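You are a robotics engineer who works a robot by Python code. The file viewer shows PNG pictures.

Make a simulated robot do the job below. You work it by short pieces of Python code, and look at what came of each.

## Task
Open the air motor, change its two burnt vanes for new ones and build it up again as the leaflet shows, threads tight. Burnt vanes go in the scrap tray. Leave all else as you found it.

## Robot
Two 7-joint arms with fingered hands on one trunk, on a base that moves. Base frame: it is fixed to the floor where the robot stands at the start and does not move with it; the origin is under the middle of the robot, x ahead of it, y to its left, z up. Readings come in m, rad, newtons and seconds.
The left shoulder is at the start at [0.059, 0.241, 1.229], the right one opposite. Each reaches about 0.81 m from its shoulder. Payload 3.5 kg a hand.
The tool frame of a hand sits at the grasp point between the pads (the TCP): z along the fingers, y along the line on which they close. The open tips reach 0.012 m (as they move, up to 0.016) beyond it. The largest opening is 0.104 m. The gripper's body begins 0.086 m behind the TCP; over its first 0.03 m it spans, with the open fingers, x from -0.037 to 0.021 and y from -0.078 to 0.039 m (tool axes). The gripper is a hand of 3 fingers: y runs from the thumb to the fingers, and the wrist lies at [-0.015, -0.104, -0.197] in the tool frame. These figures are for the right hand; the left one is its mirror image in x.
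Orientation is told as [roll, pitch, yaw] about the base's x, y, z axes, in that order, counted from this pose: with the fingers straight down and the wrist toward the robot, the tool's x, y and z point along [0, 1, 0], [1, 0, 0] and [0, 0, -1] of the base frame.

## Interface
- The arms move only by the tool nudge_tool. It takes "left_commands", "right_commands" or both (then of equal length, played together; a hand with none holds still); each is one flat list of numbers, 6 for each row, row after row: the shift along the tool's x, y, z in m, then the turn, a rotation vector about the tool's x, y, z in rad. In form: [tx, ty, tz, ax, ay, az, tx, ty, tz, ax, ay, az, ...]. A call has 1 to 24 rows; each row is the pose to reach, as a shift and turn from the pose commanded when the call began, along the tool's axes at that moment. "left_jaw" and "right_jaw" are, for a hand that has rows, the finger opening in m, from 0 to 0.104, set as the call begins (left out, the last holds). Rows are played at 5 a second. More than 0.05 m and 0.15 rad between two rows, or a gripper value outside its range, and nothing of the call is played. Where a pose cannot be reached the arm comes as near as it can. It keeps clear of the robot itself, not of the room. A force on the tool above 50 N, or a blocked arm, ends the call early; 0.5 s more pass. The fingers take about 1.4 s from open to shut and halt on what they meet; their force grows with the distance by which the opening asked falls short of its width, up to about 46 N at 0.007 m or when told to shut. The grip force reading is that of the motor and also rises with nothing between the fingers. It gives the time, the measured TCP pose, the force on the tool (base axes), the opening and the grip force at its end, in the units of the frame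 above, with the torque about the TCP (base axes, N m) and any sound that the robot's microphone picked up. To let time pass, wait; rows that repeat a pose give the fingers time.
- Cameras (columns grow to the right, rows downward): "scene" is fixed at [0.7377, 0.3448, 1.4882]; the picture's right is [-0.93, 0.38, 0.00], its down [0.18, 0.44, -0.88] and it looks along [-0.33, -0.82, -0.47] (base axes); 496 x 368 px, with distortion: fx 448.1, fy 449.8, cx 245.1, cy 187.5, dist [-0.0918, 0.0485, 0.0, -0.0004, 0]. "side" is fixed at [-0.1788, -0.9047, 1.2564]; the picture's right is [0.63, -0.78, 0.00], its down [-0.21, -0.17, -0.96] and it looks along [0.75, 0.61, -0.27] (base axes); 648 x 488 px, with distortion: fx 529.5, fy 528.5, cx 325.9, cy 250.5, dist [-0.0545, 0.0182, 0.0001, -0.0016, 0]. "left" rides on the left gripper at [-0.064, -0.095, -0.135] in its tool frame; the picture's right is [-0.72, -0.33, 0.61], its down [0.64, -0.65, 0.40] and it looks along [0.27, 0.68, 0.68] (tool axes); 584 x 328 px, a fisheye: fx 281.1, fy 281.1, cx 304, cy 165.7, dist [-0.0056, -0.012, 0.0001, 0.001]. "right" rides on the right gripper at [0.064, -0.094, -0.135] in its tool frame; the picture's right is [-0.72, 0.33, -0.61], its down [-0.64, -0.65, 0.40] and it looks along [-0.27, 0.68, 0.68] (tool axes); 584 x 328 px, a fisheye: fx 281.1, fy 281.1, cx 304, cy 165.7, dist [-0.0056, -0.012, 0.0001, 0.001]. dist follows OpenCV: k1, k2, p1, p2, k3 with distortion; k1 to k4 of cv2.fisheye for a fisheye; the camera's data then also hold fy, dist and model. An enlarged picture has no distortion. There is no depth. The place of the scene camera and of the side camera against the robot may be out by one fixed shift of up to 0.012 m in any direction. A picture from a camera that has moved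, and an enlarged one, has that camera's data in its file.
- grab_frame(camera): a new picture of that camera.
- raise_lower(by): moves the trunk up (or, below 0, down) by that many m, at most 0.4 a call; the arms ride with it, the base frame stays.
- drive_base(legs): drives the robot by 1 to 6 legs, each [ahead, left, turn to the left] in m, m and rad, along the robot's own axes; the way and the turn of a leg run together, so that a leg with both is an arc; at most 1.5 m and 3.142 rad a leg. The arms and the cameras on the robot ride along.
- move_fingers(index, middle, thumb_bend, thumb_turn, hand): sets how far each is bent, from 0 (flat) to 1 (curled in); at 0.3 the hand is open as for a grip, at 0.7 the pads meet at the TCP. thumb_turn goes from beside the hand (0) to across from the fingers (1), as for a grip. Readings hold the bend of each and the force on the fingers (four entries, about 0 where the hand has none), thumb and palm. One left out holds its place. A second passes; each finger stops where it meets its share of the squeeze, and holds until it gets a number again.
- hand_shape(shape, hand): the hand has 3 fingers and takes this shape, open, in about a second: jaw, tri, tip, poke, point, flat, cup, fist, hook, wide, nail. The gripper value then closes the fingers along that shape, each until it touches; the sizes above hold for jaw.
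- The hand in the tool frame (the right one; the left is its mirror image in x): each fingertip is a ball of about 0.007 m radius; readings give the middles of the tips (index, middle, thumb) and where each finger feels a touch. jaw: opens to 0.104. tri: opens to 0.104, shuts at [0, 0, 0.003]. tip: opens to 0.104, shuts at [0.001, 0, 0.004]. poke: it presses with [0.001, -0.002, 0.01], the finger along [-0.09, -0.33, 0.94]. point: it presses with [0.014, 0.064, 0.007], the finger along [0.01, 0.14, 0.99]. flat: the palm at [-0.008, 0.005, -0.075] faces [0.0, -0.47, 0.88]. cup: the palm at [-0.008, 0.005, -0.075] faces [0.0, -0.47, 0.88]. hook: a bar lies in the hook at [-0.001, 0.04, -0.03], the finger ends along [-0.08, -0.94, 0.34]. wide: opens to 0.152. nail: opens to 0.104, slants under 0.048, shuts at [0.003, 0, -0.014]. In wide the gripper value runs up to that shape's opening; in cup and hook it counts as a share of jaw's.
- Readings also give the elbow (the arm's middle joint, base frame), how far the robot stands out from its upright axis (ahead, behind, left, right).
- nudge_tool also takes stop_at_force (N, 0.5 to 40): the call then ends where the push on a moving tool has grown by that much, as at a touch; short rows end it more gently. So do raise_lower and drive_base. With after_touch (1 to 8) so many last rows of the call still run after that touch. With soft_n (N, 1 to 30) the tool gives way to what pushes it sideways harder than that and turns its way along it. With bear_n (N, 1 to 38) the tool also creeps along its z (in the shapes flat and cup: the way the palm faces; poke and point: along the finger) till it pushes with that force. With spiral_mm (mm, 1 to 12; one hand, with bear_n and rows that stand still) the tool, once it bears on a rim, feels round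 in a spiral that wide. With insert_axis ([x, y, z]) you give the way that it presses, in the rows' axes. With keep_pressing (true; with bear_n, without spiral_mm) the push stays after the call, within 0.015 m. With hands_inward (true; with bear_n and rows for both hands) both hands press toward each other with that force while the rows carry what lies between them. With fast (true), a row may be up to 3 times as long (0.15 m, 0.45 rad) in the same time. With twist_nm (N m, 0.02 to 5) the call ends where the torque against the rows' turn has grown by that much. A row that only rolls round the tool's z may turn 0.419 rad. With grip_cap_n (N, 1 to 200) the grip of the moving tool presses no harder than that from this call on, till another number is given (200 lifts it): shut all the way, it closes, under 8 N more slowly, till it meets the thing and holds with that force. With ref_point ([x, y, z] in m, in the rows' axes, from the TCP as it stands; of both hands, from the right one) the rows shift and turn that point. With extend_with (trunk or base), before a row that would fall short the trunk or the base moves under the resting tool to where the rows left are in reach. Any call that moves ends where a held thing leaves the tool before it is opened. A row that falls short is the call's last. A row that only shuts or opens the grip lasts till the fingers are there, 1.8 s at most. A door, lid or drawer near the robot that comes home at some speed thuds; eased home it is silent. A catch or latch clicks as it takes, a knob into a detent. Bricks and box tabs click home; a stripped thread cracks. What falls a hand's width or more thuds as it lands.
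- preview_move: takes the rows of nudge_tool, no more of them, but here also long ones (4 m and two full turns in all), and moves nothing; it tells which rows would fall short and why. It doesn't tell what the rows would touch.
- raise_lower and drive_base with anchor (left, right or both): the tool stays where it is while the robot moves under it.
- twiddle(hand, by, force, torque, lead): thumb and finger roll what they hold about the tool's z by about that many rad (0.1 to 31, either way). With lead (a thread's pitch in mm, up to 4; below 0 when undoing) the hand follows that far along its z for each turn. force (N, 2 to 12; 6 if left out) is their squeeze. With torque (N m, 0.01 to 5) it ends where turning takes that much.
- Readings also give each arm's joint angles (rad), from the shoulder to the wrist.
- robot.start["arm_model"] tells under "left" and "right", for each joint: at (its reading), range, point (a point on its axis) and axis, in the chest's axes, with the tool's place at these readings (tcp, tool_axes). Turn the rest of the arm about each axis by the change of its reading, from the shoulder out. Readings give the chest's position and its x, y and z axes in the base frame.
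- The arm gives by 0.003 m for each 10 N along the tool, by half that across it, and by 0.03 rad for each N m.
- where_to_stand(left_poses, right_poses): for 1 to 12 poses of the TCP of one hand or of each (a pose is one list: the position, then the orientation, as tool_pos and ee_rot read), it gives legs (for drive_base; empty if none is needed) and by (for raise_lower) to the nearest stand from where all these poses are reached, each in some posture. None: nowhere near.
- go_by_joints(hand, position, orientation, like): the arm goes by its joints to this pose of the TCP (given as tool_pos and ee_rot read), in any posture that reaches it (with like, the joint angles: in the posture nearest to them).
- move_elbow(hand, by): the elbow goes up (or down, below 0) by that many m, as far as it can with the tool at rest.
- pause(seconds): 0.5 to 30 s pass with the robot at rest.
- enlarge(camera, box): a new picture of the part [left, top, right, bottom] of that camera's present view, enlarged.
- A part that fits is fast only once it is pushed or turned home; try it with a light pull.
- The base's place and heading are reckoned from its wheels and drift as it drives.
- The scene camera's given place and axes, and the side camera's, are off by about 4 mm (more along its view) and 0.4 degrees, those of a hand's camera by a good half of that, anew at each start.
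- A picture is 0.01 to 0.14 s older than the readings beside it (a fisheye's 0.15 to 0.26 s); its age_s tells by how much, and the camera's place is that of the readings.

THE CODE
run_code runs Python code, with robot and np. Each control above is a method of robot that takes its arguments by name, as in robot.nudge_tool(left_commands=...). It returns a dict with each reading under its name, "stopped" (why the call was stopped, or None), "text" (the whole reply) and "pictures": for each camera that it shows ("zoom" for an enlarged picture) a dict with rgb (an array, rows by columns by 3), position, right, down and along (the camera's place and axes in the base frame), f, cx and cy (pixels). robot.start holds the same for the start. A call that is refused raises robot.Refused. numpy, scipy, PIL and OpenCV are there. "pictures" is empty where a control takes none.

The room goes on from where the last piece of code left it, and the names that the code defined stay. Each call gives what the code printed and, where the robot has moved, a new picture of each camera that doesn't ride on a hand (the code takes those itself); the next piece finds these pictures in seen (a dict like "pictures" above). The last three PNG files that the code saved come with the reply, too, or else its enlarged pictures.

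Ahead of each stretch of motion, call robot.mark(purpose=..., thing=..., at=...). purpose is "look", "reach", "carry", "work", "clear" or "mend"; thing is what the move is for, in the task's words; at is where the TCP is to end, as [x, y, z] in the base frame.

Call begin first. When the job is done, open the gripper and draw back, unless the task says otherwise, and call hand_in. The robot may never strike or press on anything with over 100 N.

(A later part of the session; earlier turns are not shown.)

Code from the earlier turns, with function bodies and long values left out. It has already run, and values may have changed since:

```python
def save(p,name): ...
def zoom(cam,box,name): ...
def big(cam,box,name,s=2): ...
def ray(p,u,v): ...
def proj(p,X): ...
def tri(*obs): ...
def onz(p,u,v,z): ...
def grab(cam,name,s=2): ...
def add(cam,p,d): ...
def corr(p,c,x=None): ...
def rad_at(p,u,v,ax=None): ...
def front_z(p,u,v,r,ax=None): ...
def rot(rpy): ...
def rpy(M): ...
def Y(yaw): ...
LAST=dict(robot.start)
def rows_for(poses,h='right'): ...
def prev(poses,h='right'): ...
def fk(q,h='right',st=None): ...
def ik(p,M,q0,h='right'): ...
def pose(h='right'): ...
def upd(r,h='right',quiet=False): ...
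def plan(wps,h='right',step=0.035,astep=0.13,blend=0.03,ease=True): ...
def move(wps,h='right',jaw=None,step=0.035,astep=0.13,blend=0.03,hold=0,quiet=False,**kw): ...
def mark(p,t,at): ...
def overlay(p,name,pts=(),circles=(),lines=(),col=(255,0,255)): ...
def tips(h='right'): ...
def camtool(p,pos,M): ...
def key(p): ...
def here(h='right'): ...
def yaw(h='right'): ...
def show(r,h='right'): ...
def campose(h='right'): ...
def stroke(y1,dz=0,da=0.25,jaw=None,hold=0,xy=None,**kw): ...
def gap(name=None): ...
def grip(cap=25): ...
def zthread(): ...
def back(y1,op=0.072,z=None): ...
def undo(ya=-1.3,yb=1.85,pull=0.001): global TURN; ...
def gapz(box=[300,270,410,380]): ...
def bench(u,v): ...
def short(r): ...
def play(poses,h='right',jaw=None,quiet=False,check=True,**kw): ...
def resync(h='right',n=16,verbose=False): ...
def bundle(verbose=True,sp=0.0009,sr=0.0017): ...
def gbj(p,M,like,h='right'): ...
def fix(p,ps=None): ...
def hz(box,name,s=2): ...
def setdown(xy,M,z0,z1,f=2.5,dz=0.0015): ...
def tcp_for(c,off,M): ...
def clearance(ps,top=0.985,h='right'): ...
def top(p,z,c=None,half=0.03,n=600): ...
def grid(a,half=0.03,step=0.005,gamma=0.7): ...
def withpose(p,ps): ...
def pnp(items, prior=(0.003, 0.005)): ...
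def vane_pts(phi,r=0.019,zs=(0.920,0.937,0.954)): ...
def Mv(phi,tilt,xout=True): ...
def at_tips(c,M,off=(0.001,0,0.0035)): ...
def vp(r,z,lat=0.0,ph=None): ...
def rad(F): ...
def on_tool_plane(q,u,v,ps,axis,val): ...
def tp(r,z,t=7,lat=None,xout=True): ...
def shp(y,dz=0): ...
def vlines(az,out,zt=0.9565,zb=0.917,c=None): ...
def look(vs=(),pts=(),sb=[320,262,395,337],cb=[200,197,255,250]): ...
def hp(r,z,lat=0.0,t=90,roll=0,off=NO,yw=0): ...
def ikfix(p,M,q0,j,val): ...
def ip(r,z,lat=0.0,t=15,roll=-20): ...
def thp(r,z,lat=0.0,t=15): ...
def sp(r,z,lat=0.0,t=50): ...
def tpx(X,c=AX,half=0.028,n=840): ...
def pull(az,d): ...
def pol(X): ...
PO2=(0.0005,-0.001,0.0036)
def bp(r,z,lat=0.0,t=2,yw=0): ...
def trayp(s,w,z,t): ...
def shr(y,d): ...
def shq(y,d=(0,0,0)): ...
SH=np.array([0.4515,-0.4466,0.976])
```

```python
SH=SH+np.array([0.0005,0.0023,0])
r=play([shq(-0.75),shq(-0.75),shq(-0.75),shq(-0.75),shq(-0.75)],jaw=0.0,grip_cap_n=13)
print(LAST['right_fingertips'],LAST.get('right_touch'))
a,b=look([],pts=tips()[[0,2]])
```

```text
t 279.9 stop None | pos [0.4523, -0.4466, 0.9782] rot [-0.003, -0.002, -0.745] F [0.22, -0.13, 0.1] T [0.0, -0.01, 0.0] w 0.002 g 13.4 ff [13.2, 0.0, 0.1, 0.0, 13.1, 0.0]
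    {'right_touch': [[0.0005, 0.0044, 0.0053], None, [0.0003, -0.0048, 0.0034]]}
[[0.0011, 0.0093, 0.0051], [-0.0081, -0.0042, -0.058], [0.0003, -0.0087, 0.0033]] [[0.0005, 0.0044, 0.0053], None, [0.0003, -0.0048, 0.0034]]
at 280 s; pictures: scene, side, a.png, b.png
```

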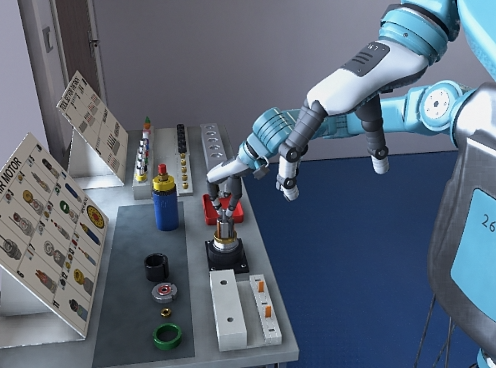

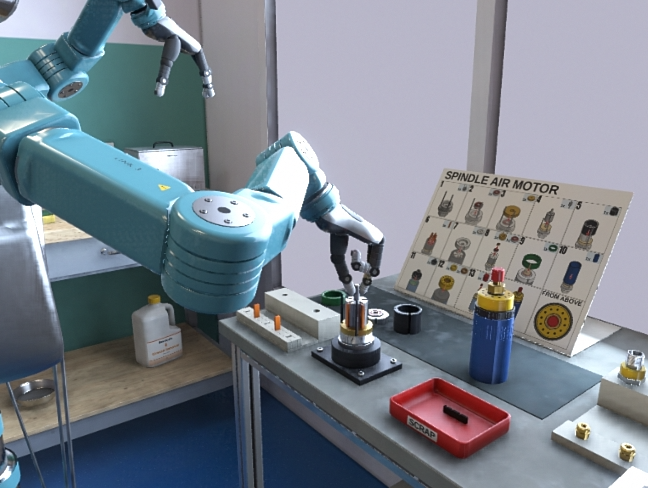

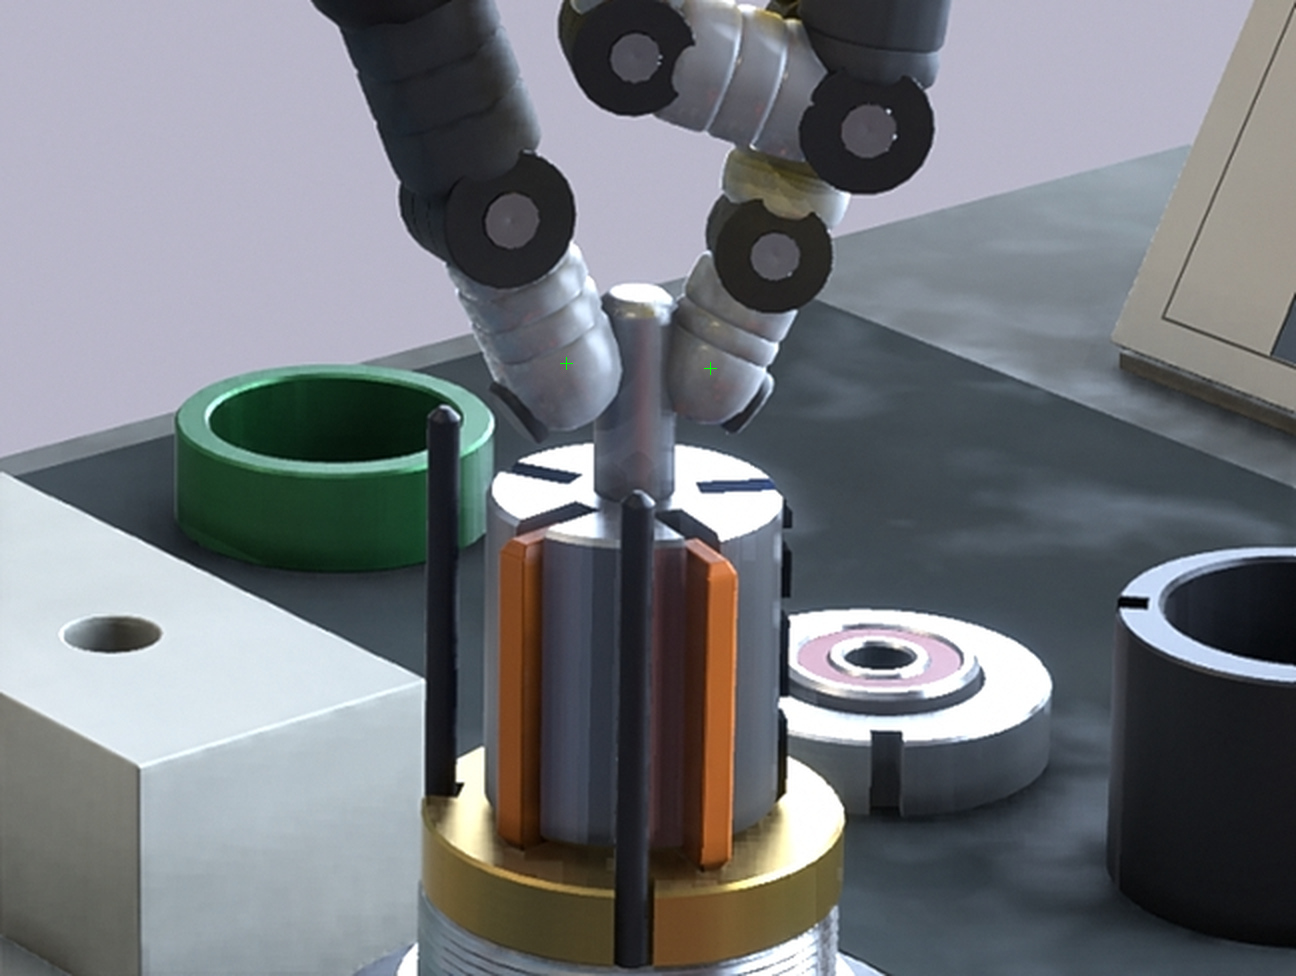

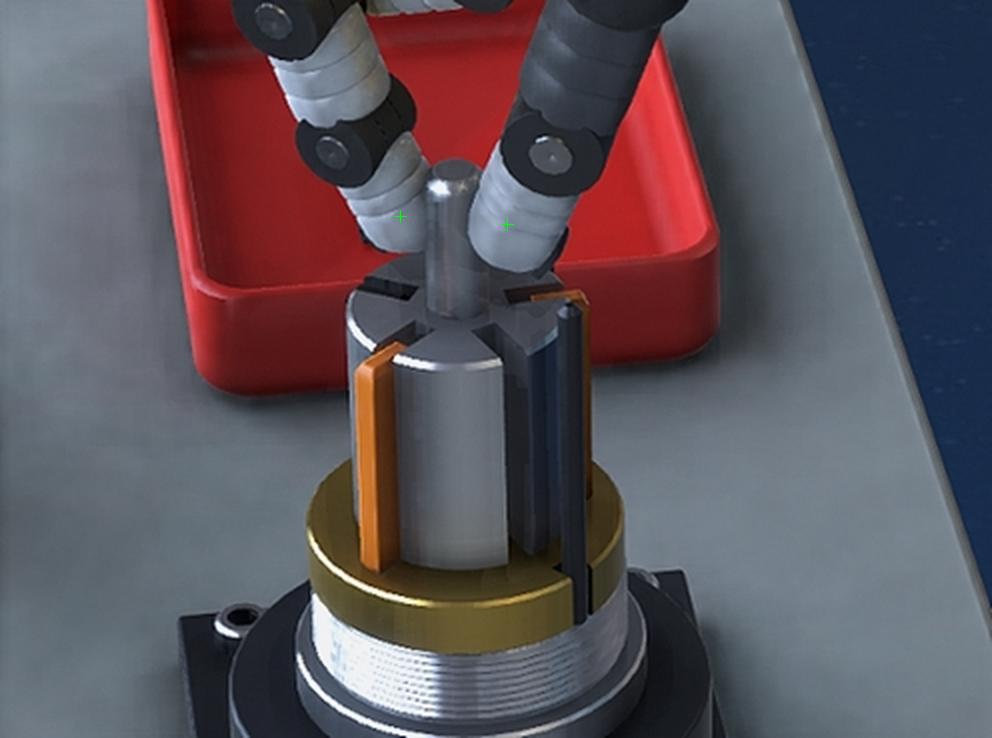

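```python
p0,M0=here(); CT=np.array([0.0004,-0.0002,0.0042]); S0=p0+M0@CT
def pl(y,d): return shr(y,(d*np.cos(y),d*np.sin(y),0.08*d))
mark('work','rotor shaft: work burnt vane 1 outward',pl(-0.17,0.006)[0])
r=play([pl(-0.75,0.002),pl(-0.74,0.004),pl(-0.71,0.0056),pl(-0.62,0.006),pl(-0.50,0.006),pl(-0.38,0.006),pl(-0.27,0.006),pl(-0.20,0.006),pl(-0.20,0.006),pl(-0.20,0.006)],stop_at_force=6)
a,b=look([(348,0.004)],pts=tips()[[0,2]])
```

```text
t 282.4 stop None | pos [0.4574, -0.4461, 0.9812] rot [0.002, -0.002, -0.201] F [-1.89, 0.33, 1.51] T [0.01, 0.02, -0.03] w 0.0006 g 11.9 ff [6.3, 0.0, 0.0, 0.0, 8.0, 0.0]
    {'right_touch': [[0.0016, 0.0032, 0.0029], None, [-0.001, -0.0055, 0.0029]]}
at 282 s; pictures: scene, side, a.png, b.png
```

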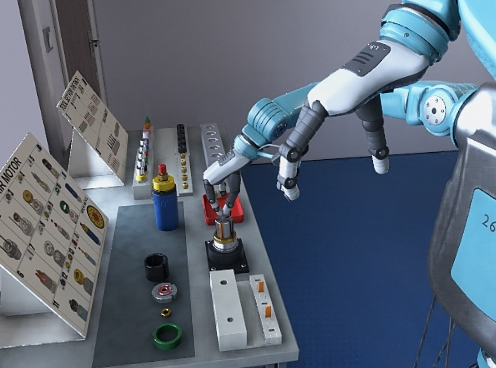

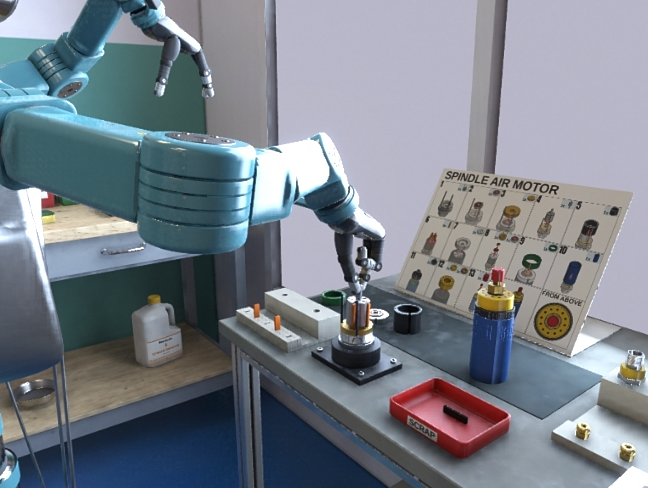

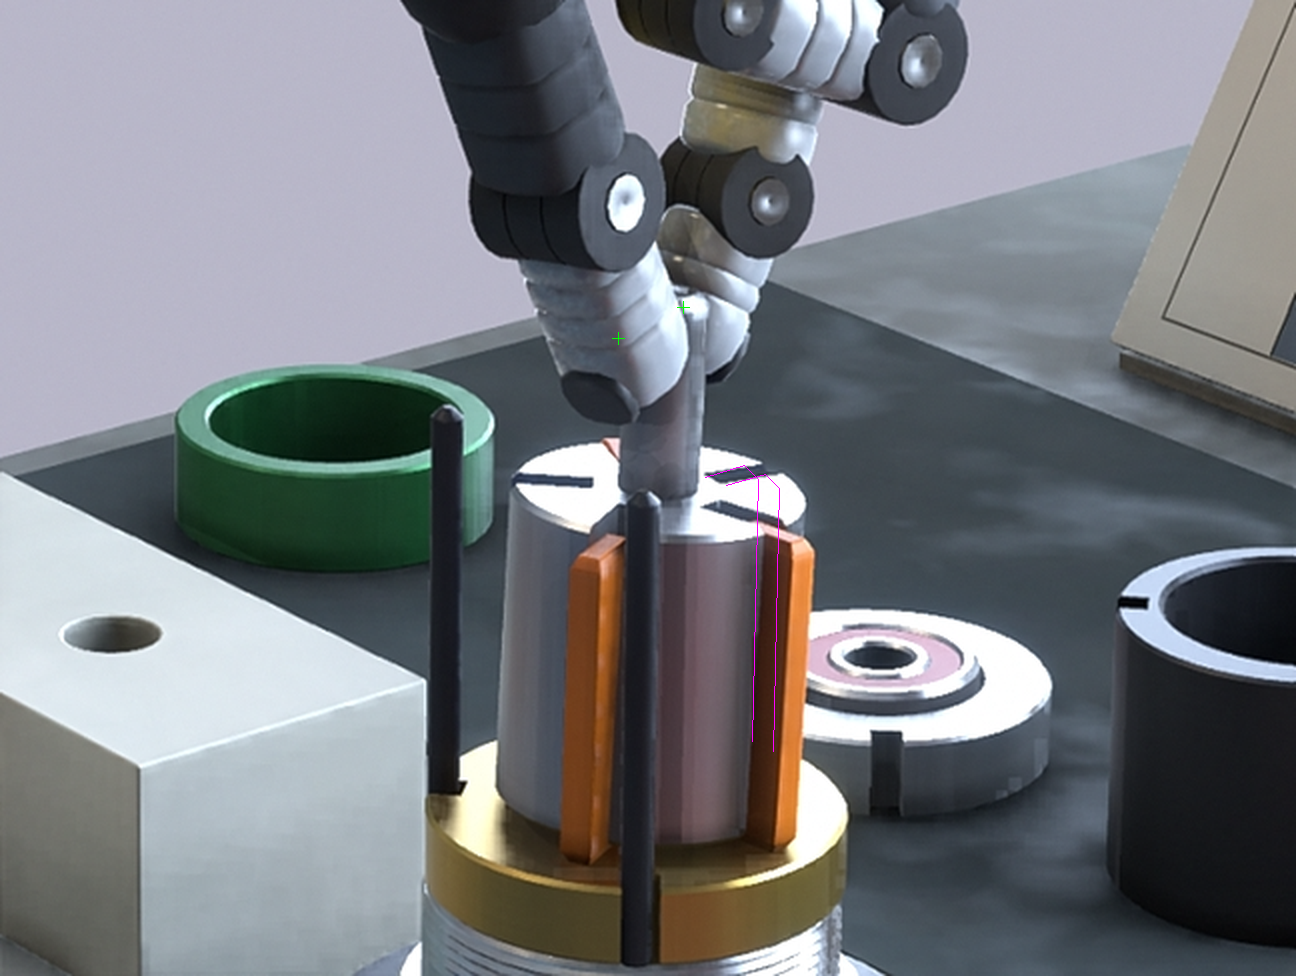

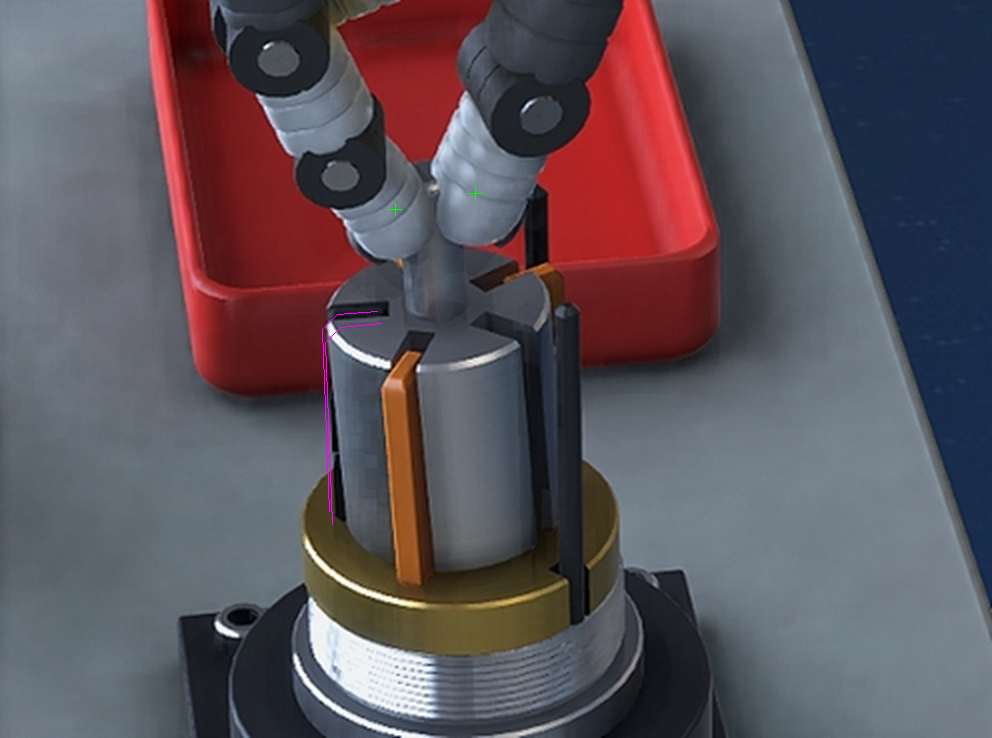

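```python
r=play([pl(-0.20,0.004),pl(-0.20,0.002),pl(-0.20,0.0005)],quiet=True)
phi=np.radians(345); L0=0.0
mark('reach','burnt vane 1',bp(0.017,0.951)[0])
p0,M0=here()
ps=[(p0,M0),(p0,M0),(p0+[0,0,0.003],Y(-0.12))]+[(p0+[0,0,0.003],Y(y)) for y in (0.18,0.5,0.82)]+[(at_tips(vp(0.004,0.980),Y(0.95),PO2),Y(0.95)),(at_tips(vp(0.013,0.980),Y(1.08),PO2),Y(1.08)),(at_tips(vp(0.023,0.979),Y(1.19),PO2),Y(1.19)),bp(0.031,0.975,L0,2,-4)]
r=play(ps,jaw=0.019,grip_cap_n=10)
a,b=look([(345,0.0033)],pts=tips()[[0,2]])
c=corr(hz([200,170,340,290],'c'),'right'); print(LAST['right_joint angles'])
```

```text
t 287.3 stop None | pos [0.4828, -0.4544, 0.9778] rot [0.039, -0.004, 1.237] F [-0.9, 0.3, 0.7] T [-0.01, 0.01, -0.01] w 0.02 g 0.0 ff [0.1, 0.1, 0.1, 0.0, 0.1, 0.0]
[0.927, 1.004, -0.424, 1.122, 1.662, -1.684, -1.283]
at 287 s; pictures: scene, side, a.png, b.png, c.png
```

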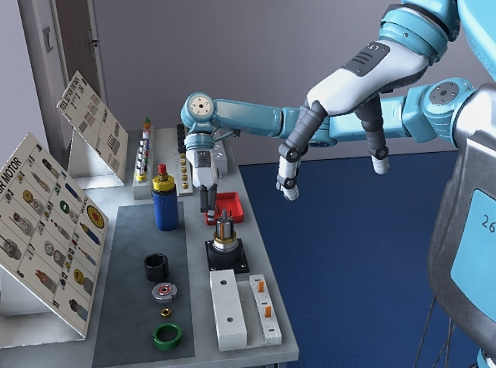

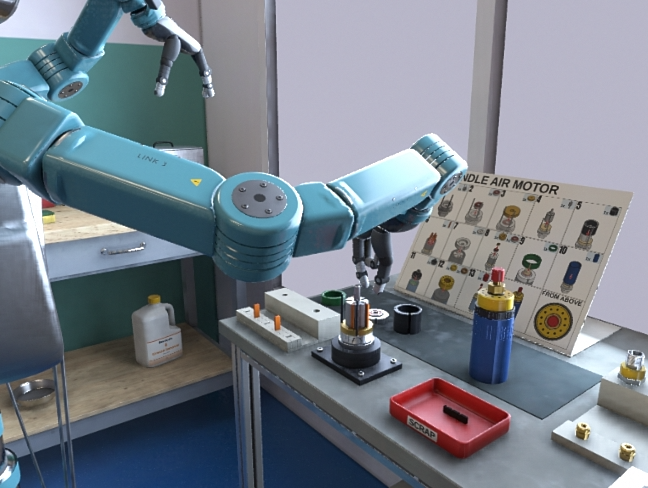

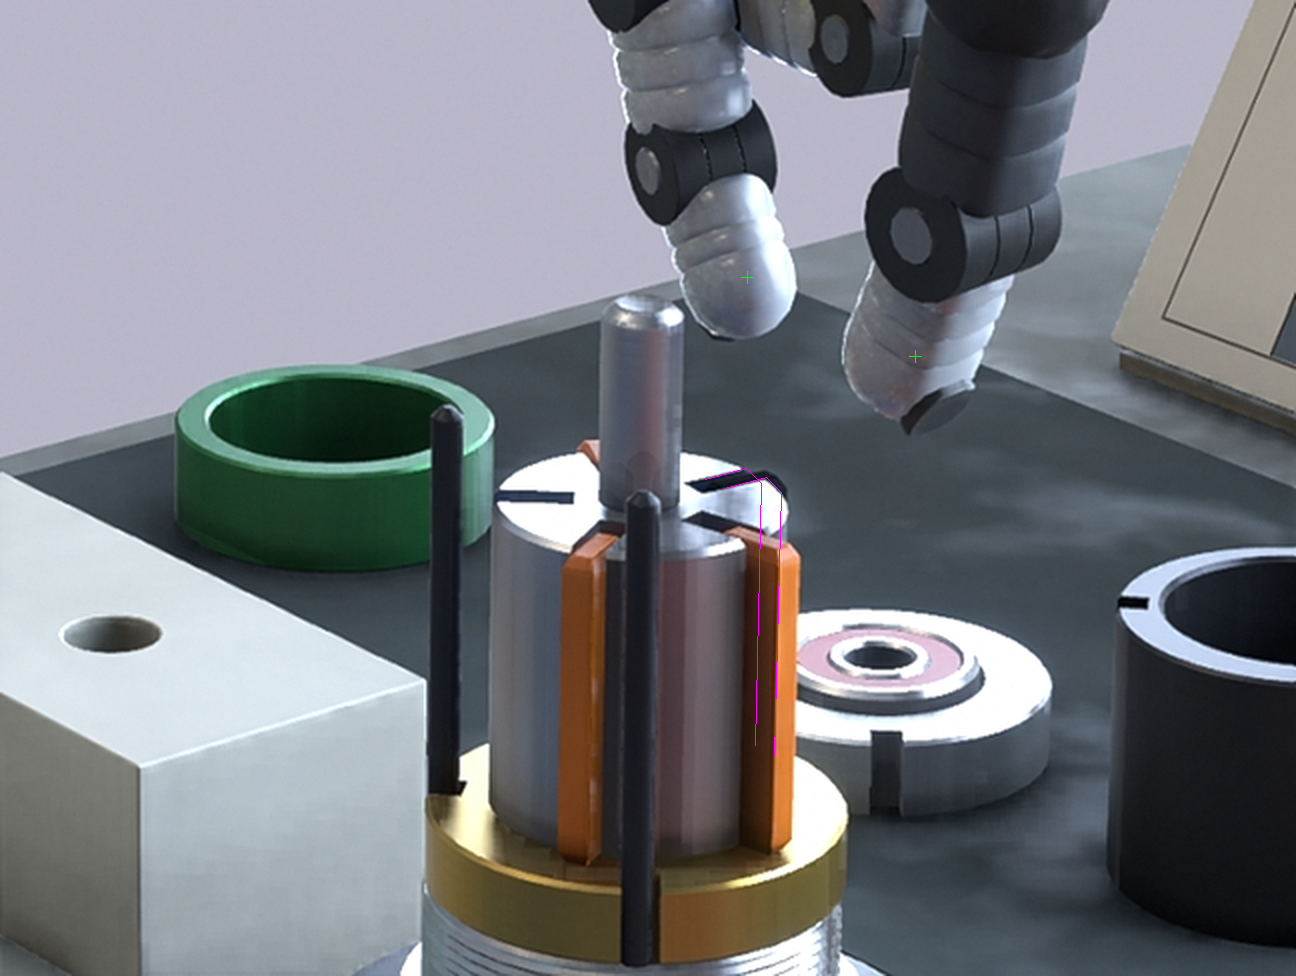

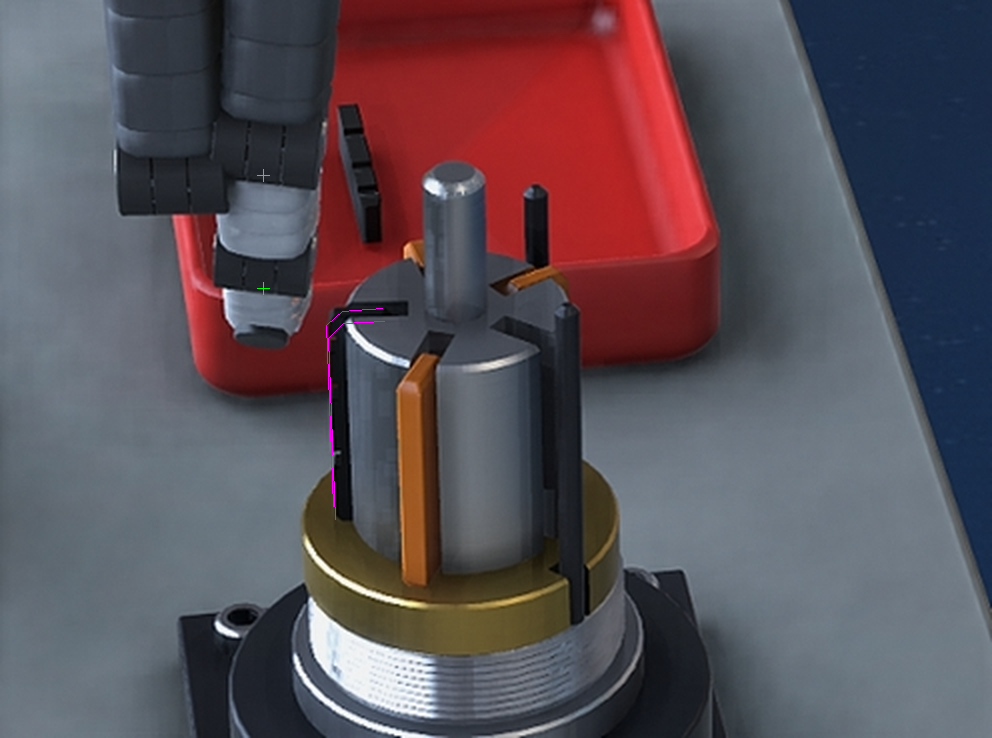

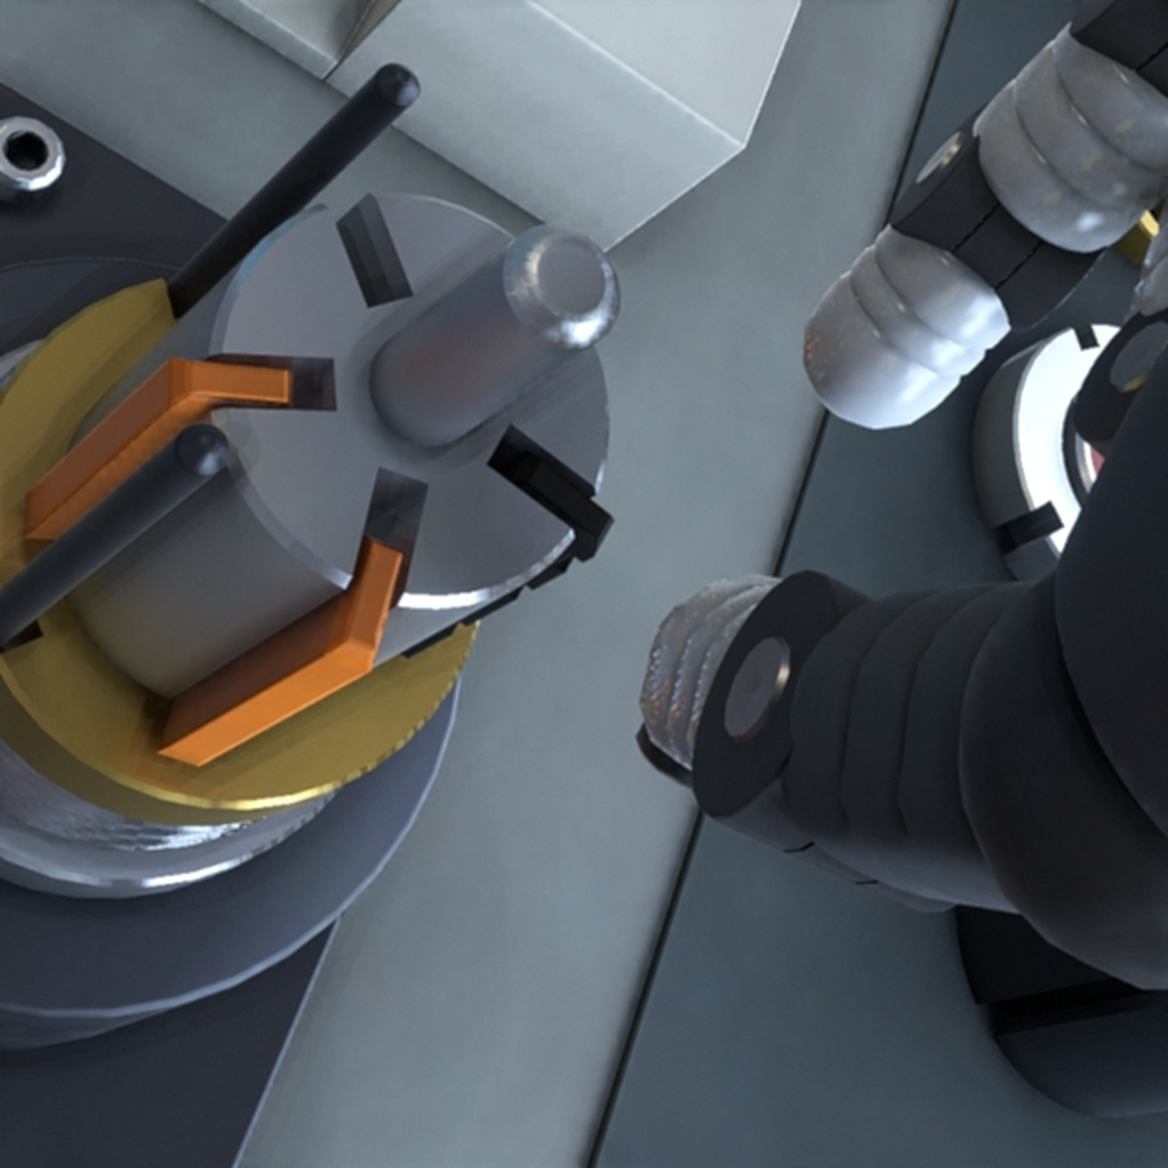

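```python
phi=np.radians(343); L0=0.0
r=play([bp(0.0315,0.970,L0,2,-5),bp(0.0315,0.963,L0,2,-5),bp(0.031,0.957,L0,2,-5),bp(0.030,0.9525,L0,2,-5),bp(0.0285,0.9512,L0,2,-5),bp(0.0275,0.951,L0,2,-5),bp(0.0275,0.951,L0,2,-5)],jaw=0.008,grip_cap_n=10)
print([pol(t) for t in tips()[[0,2]]], LAST['right_fingertips'],LAST['right_joint angles'])
a,b=look([(343,0.0033)],pts=tips()[[0,2]])
c=corr(hz([220,170,340,290],'c'),'right')
```

```text
t 289.0 stop None | pos [0.4796, -0.4545, 0.9558] rot [0.038, -0.001, 1.189] F [0.5, -0.1, 0.2] T [-0.03, -0.02, 0.02] w 0.0075 g 0.0 ff [0.1, 0.0, 0.0, 0.0, 0.0, 0.1]
[array([0.0282, 0.0118, 0.9522]), array([ 0.0274, -0.0111,  0.9529])] [[0.0011, 0.0106, 0.0037], [-0.0085, -0.004, -0.0469], [0.0, -0.0122, 0.0029]] [0.843, 1.014, -0.403, 1.145, 1.665, -1.609, -1.271]
at 289 s; pictures: scene, side, a.png, b.png, c.png
```

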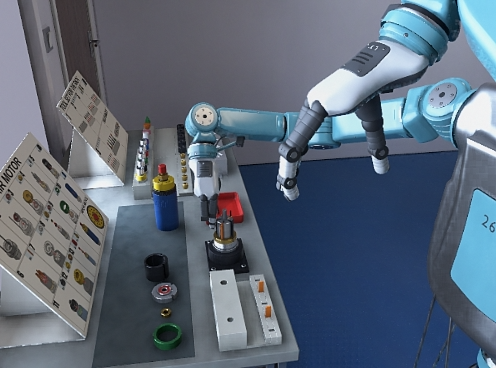

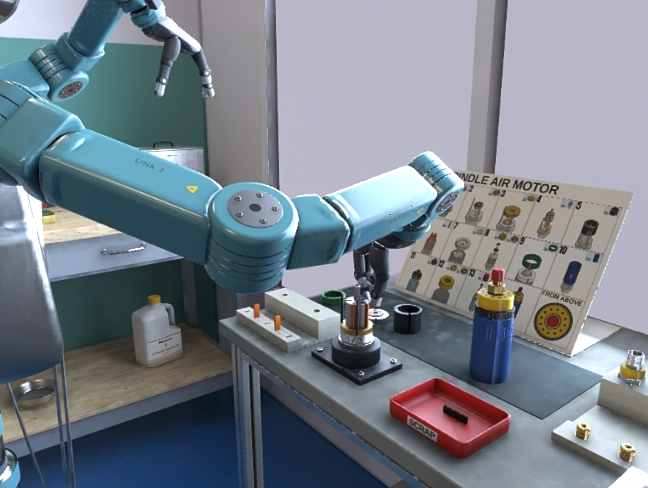

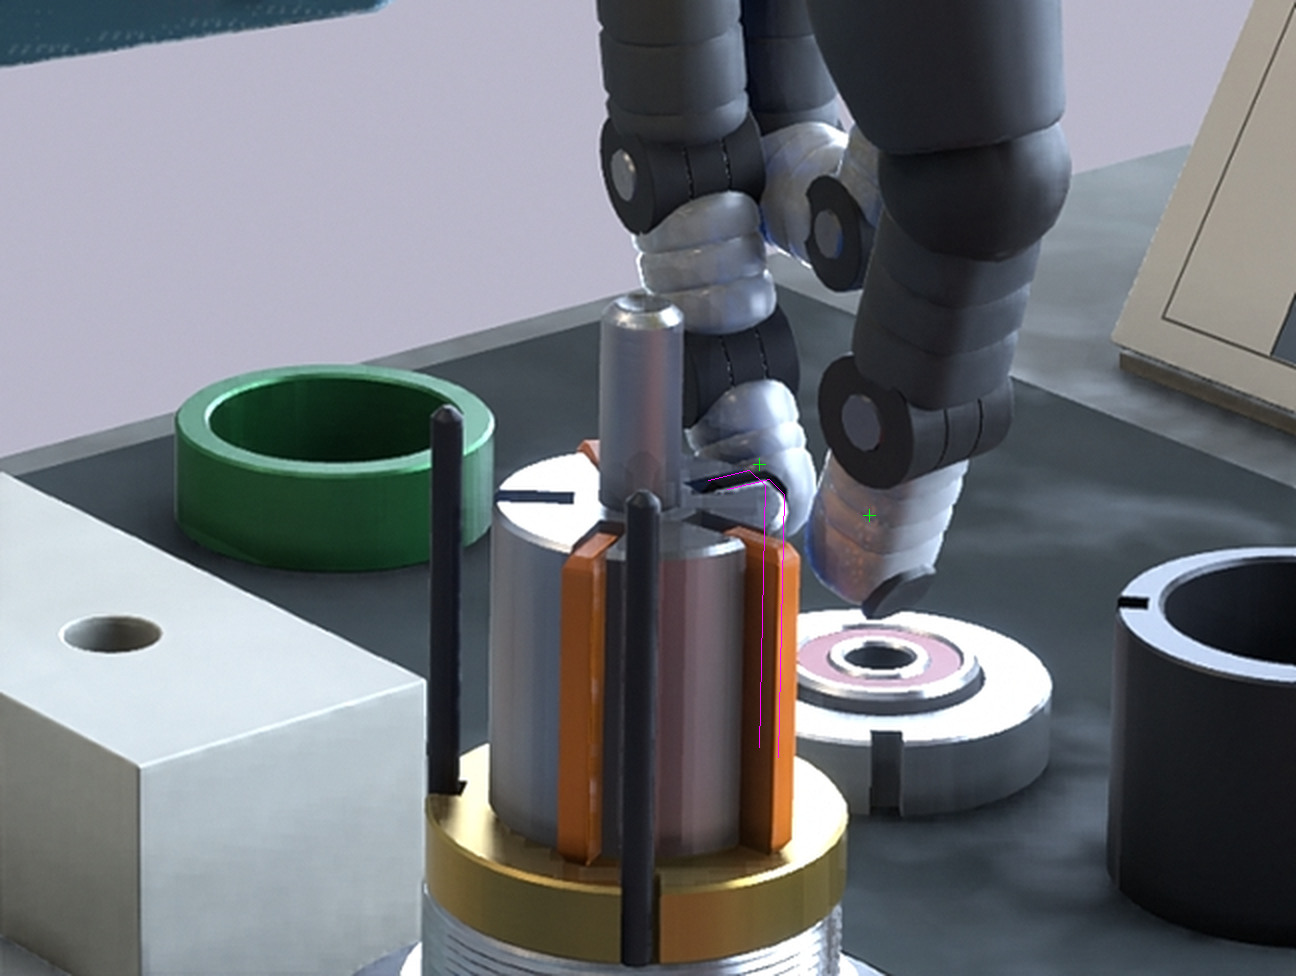

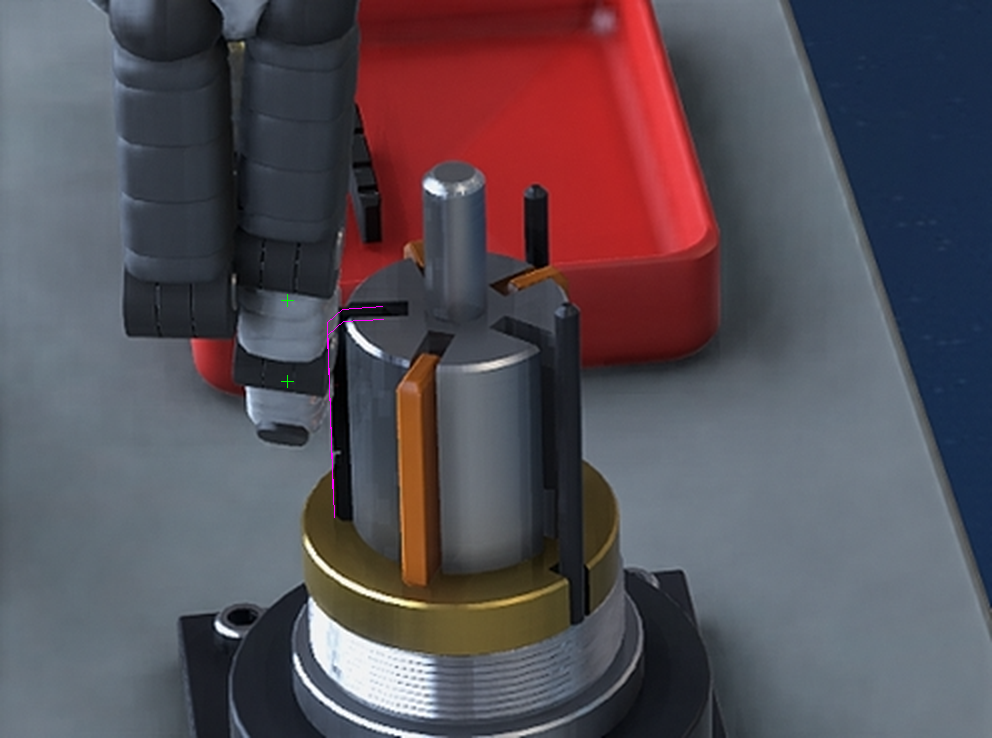

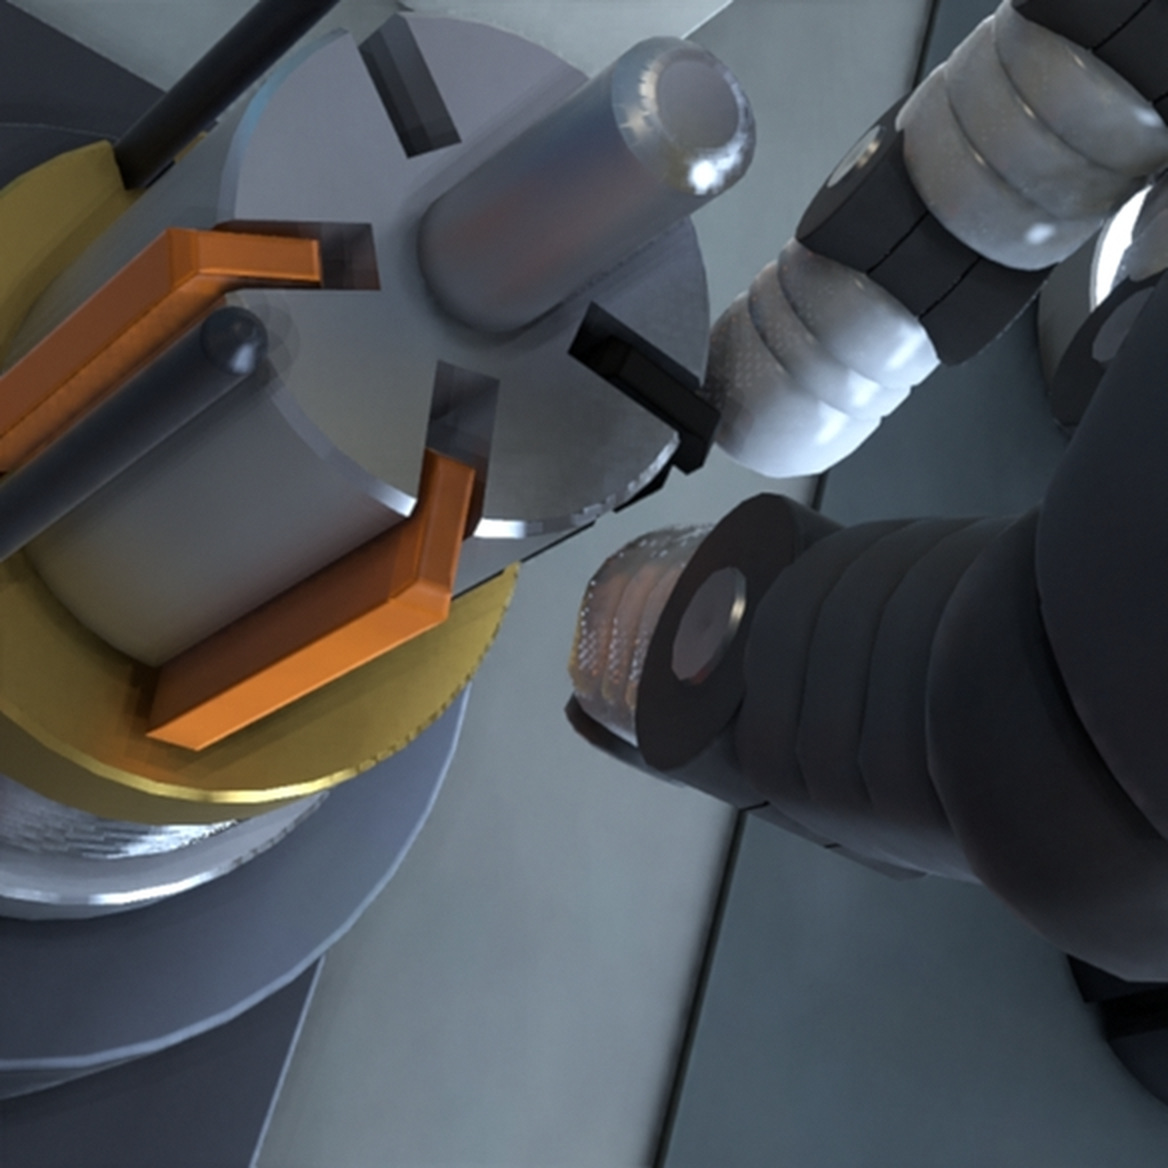

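```python
import inspect
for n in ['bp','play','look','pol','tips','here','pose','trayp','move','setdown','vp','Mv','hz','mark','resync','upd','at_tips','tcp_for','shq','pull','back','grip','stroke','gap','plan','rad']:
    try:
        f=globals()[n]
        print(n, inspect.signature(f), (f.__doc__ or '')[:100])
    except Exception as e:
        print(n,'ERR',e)
print(phi, here())
print([pol(t) for t in tips()])
look()
```

```text
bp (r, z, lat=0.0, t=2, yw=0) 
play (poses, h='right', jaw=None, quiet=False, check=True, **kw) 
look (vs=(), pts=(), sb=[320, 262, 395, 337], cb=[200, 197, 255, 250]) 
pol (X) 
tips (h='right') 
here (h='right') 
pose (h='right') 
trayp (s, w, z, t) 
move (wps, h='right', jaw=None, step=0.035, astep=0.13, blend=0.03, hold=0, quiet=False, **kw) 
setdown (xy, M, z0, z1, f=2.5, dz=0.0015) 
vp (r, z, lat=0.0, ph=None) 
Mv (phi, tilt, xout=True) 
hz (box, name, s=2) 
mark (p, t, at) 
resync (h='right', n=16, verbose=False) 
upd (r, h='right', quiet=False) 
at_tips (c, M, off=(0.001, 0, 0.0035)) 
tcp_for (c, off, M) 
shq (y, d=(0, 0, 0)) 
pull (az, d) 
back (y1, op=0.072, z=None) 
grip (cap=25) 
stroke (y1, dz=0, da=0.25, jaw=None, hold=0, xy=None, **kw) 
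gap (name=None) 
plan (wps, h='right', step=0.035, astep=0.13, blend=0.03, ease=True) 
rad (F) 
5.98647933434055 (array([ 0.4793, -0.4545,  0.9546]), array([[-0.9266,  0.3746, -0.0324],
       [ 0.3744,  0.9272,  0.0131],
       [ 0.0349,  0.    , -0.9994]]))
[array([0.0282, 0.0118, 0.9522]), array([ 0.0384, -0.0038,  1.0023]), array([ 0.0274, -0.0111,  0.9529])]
at 289 s; pictures: a.png, b.png
```

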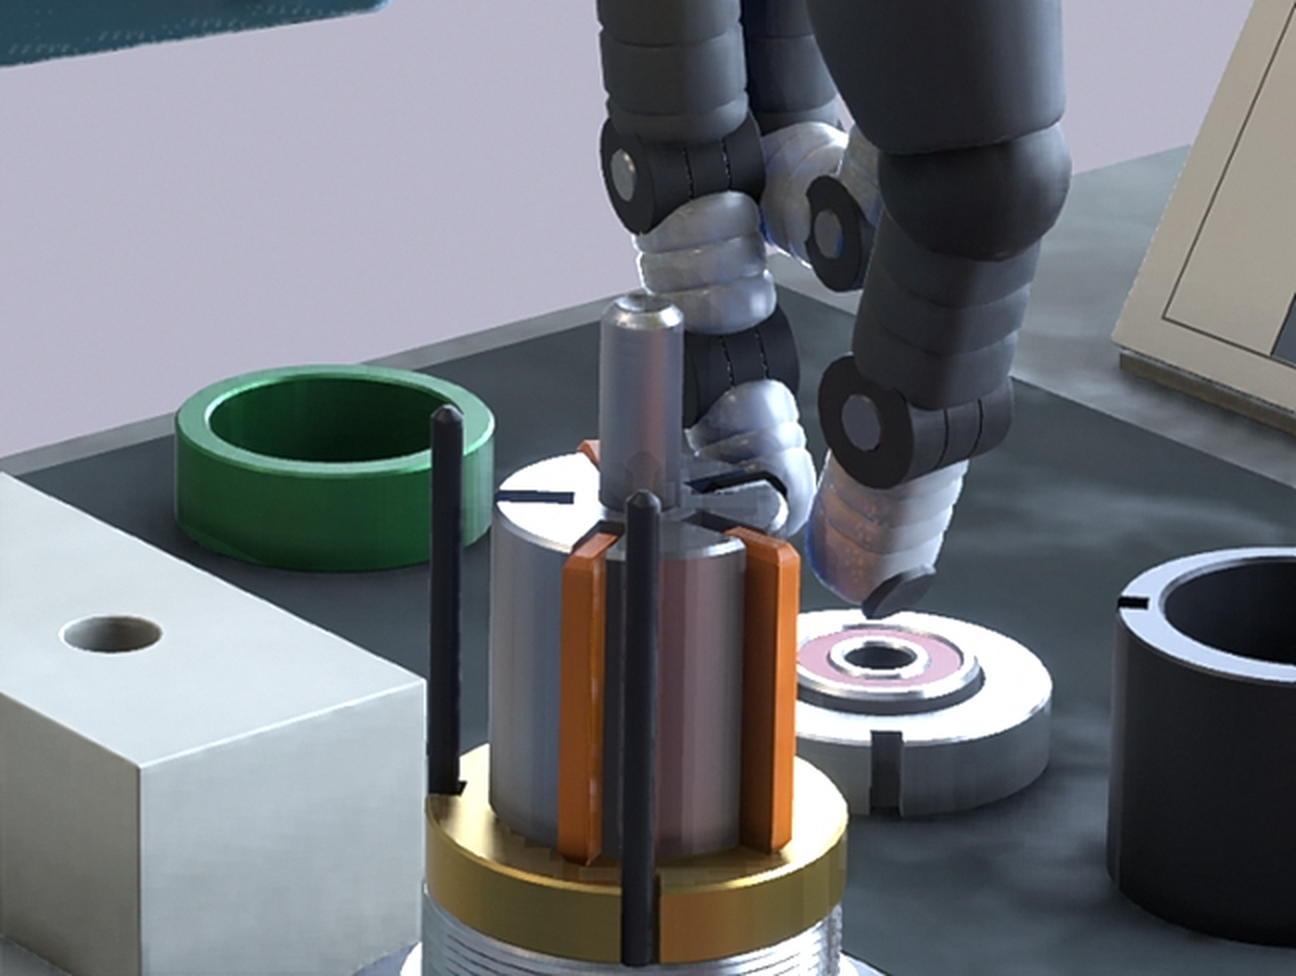

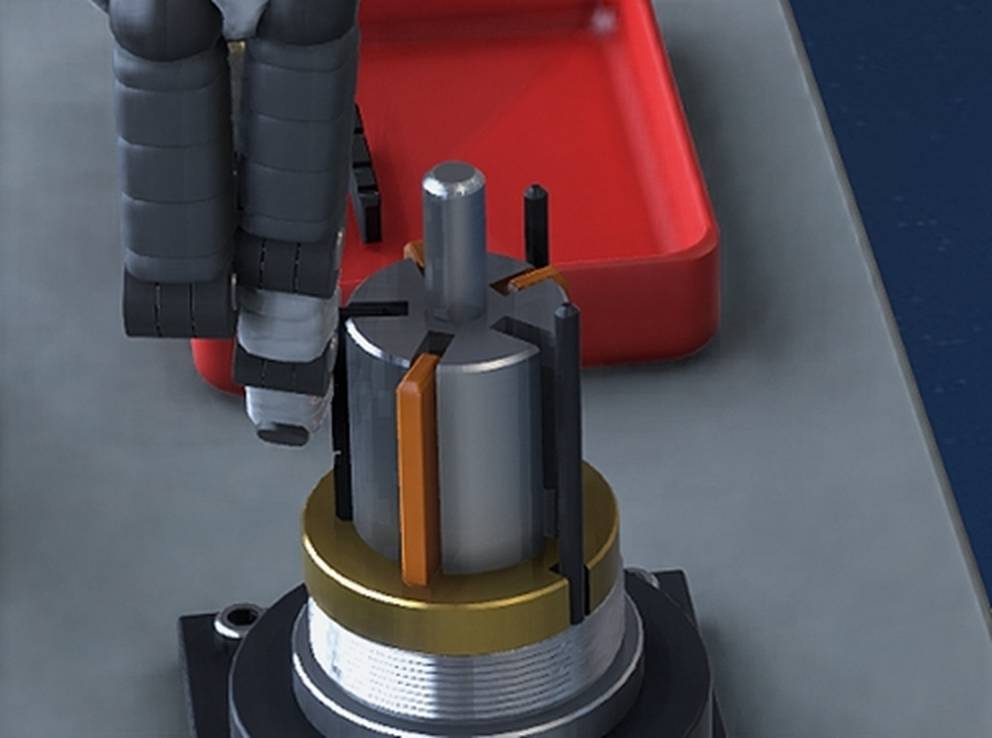

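```python
L0=0.0
print(bp(0.0275,0.951,L0,2,-5)[0], here()[0])
mark('reach','burnt vane',list(bp(0.0162,0.951,L0,2,-6)[0]))
r=play([bp(x,0.951,L0,2,-5) for x in (0.025,0.023,0.021,0.0195,0.018)],grip_cap_n=1,stop_at_force=4.5)
print([pol(t) for t in tips()])
look()
```

```text
[ 0.4793 -0.4545  0.9546] [ 0.4793 -0.4545  0.9546]
t 290.3 stop None | pos [0.471, -0.4531, 0.9554] rot [0.035, -0.001, 1.189] F [2.2, -0.6, 0.2] T [0.02, -0.03, 0.01] w 0.0077 g 0.1 ff [0.8, 0.0, 0.1, 0.1, 1.5, 0.0]
    {'right_touch': [[0.0047, 0.0077, 0.0044], None, [0.0041, -0.0089, 0.0033]]}
[array([0.0196, 0.0106, 0.9518]), array([ 0.0297, -0.005 ,  1.002 ]), array([ 0.0195, -0.0132,  0.9529])]
at 290 s; pictures: scene, side, a.png, b.png
```

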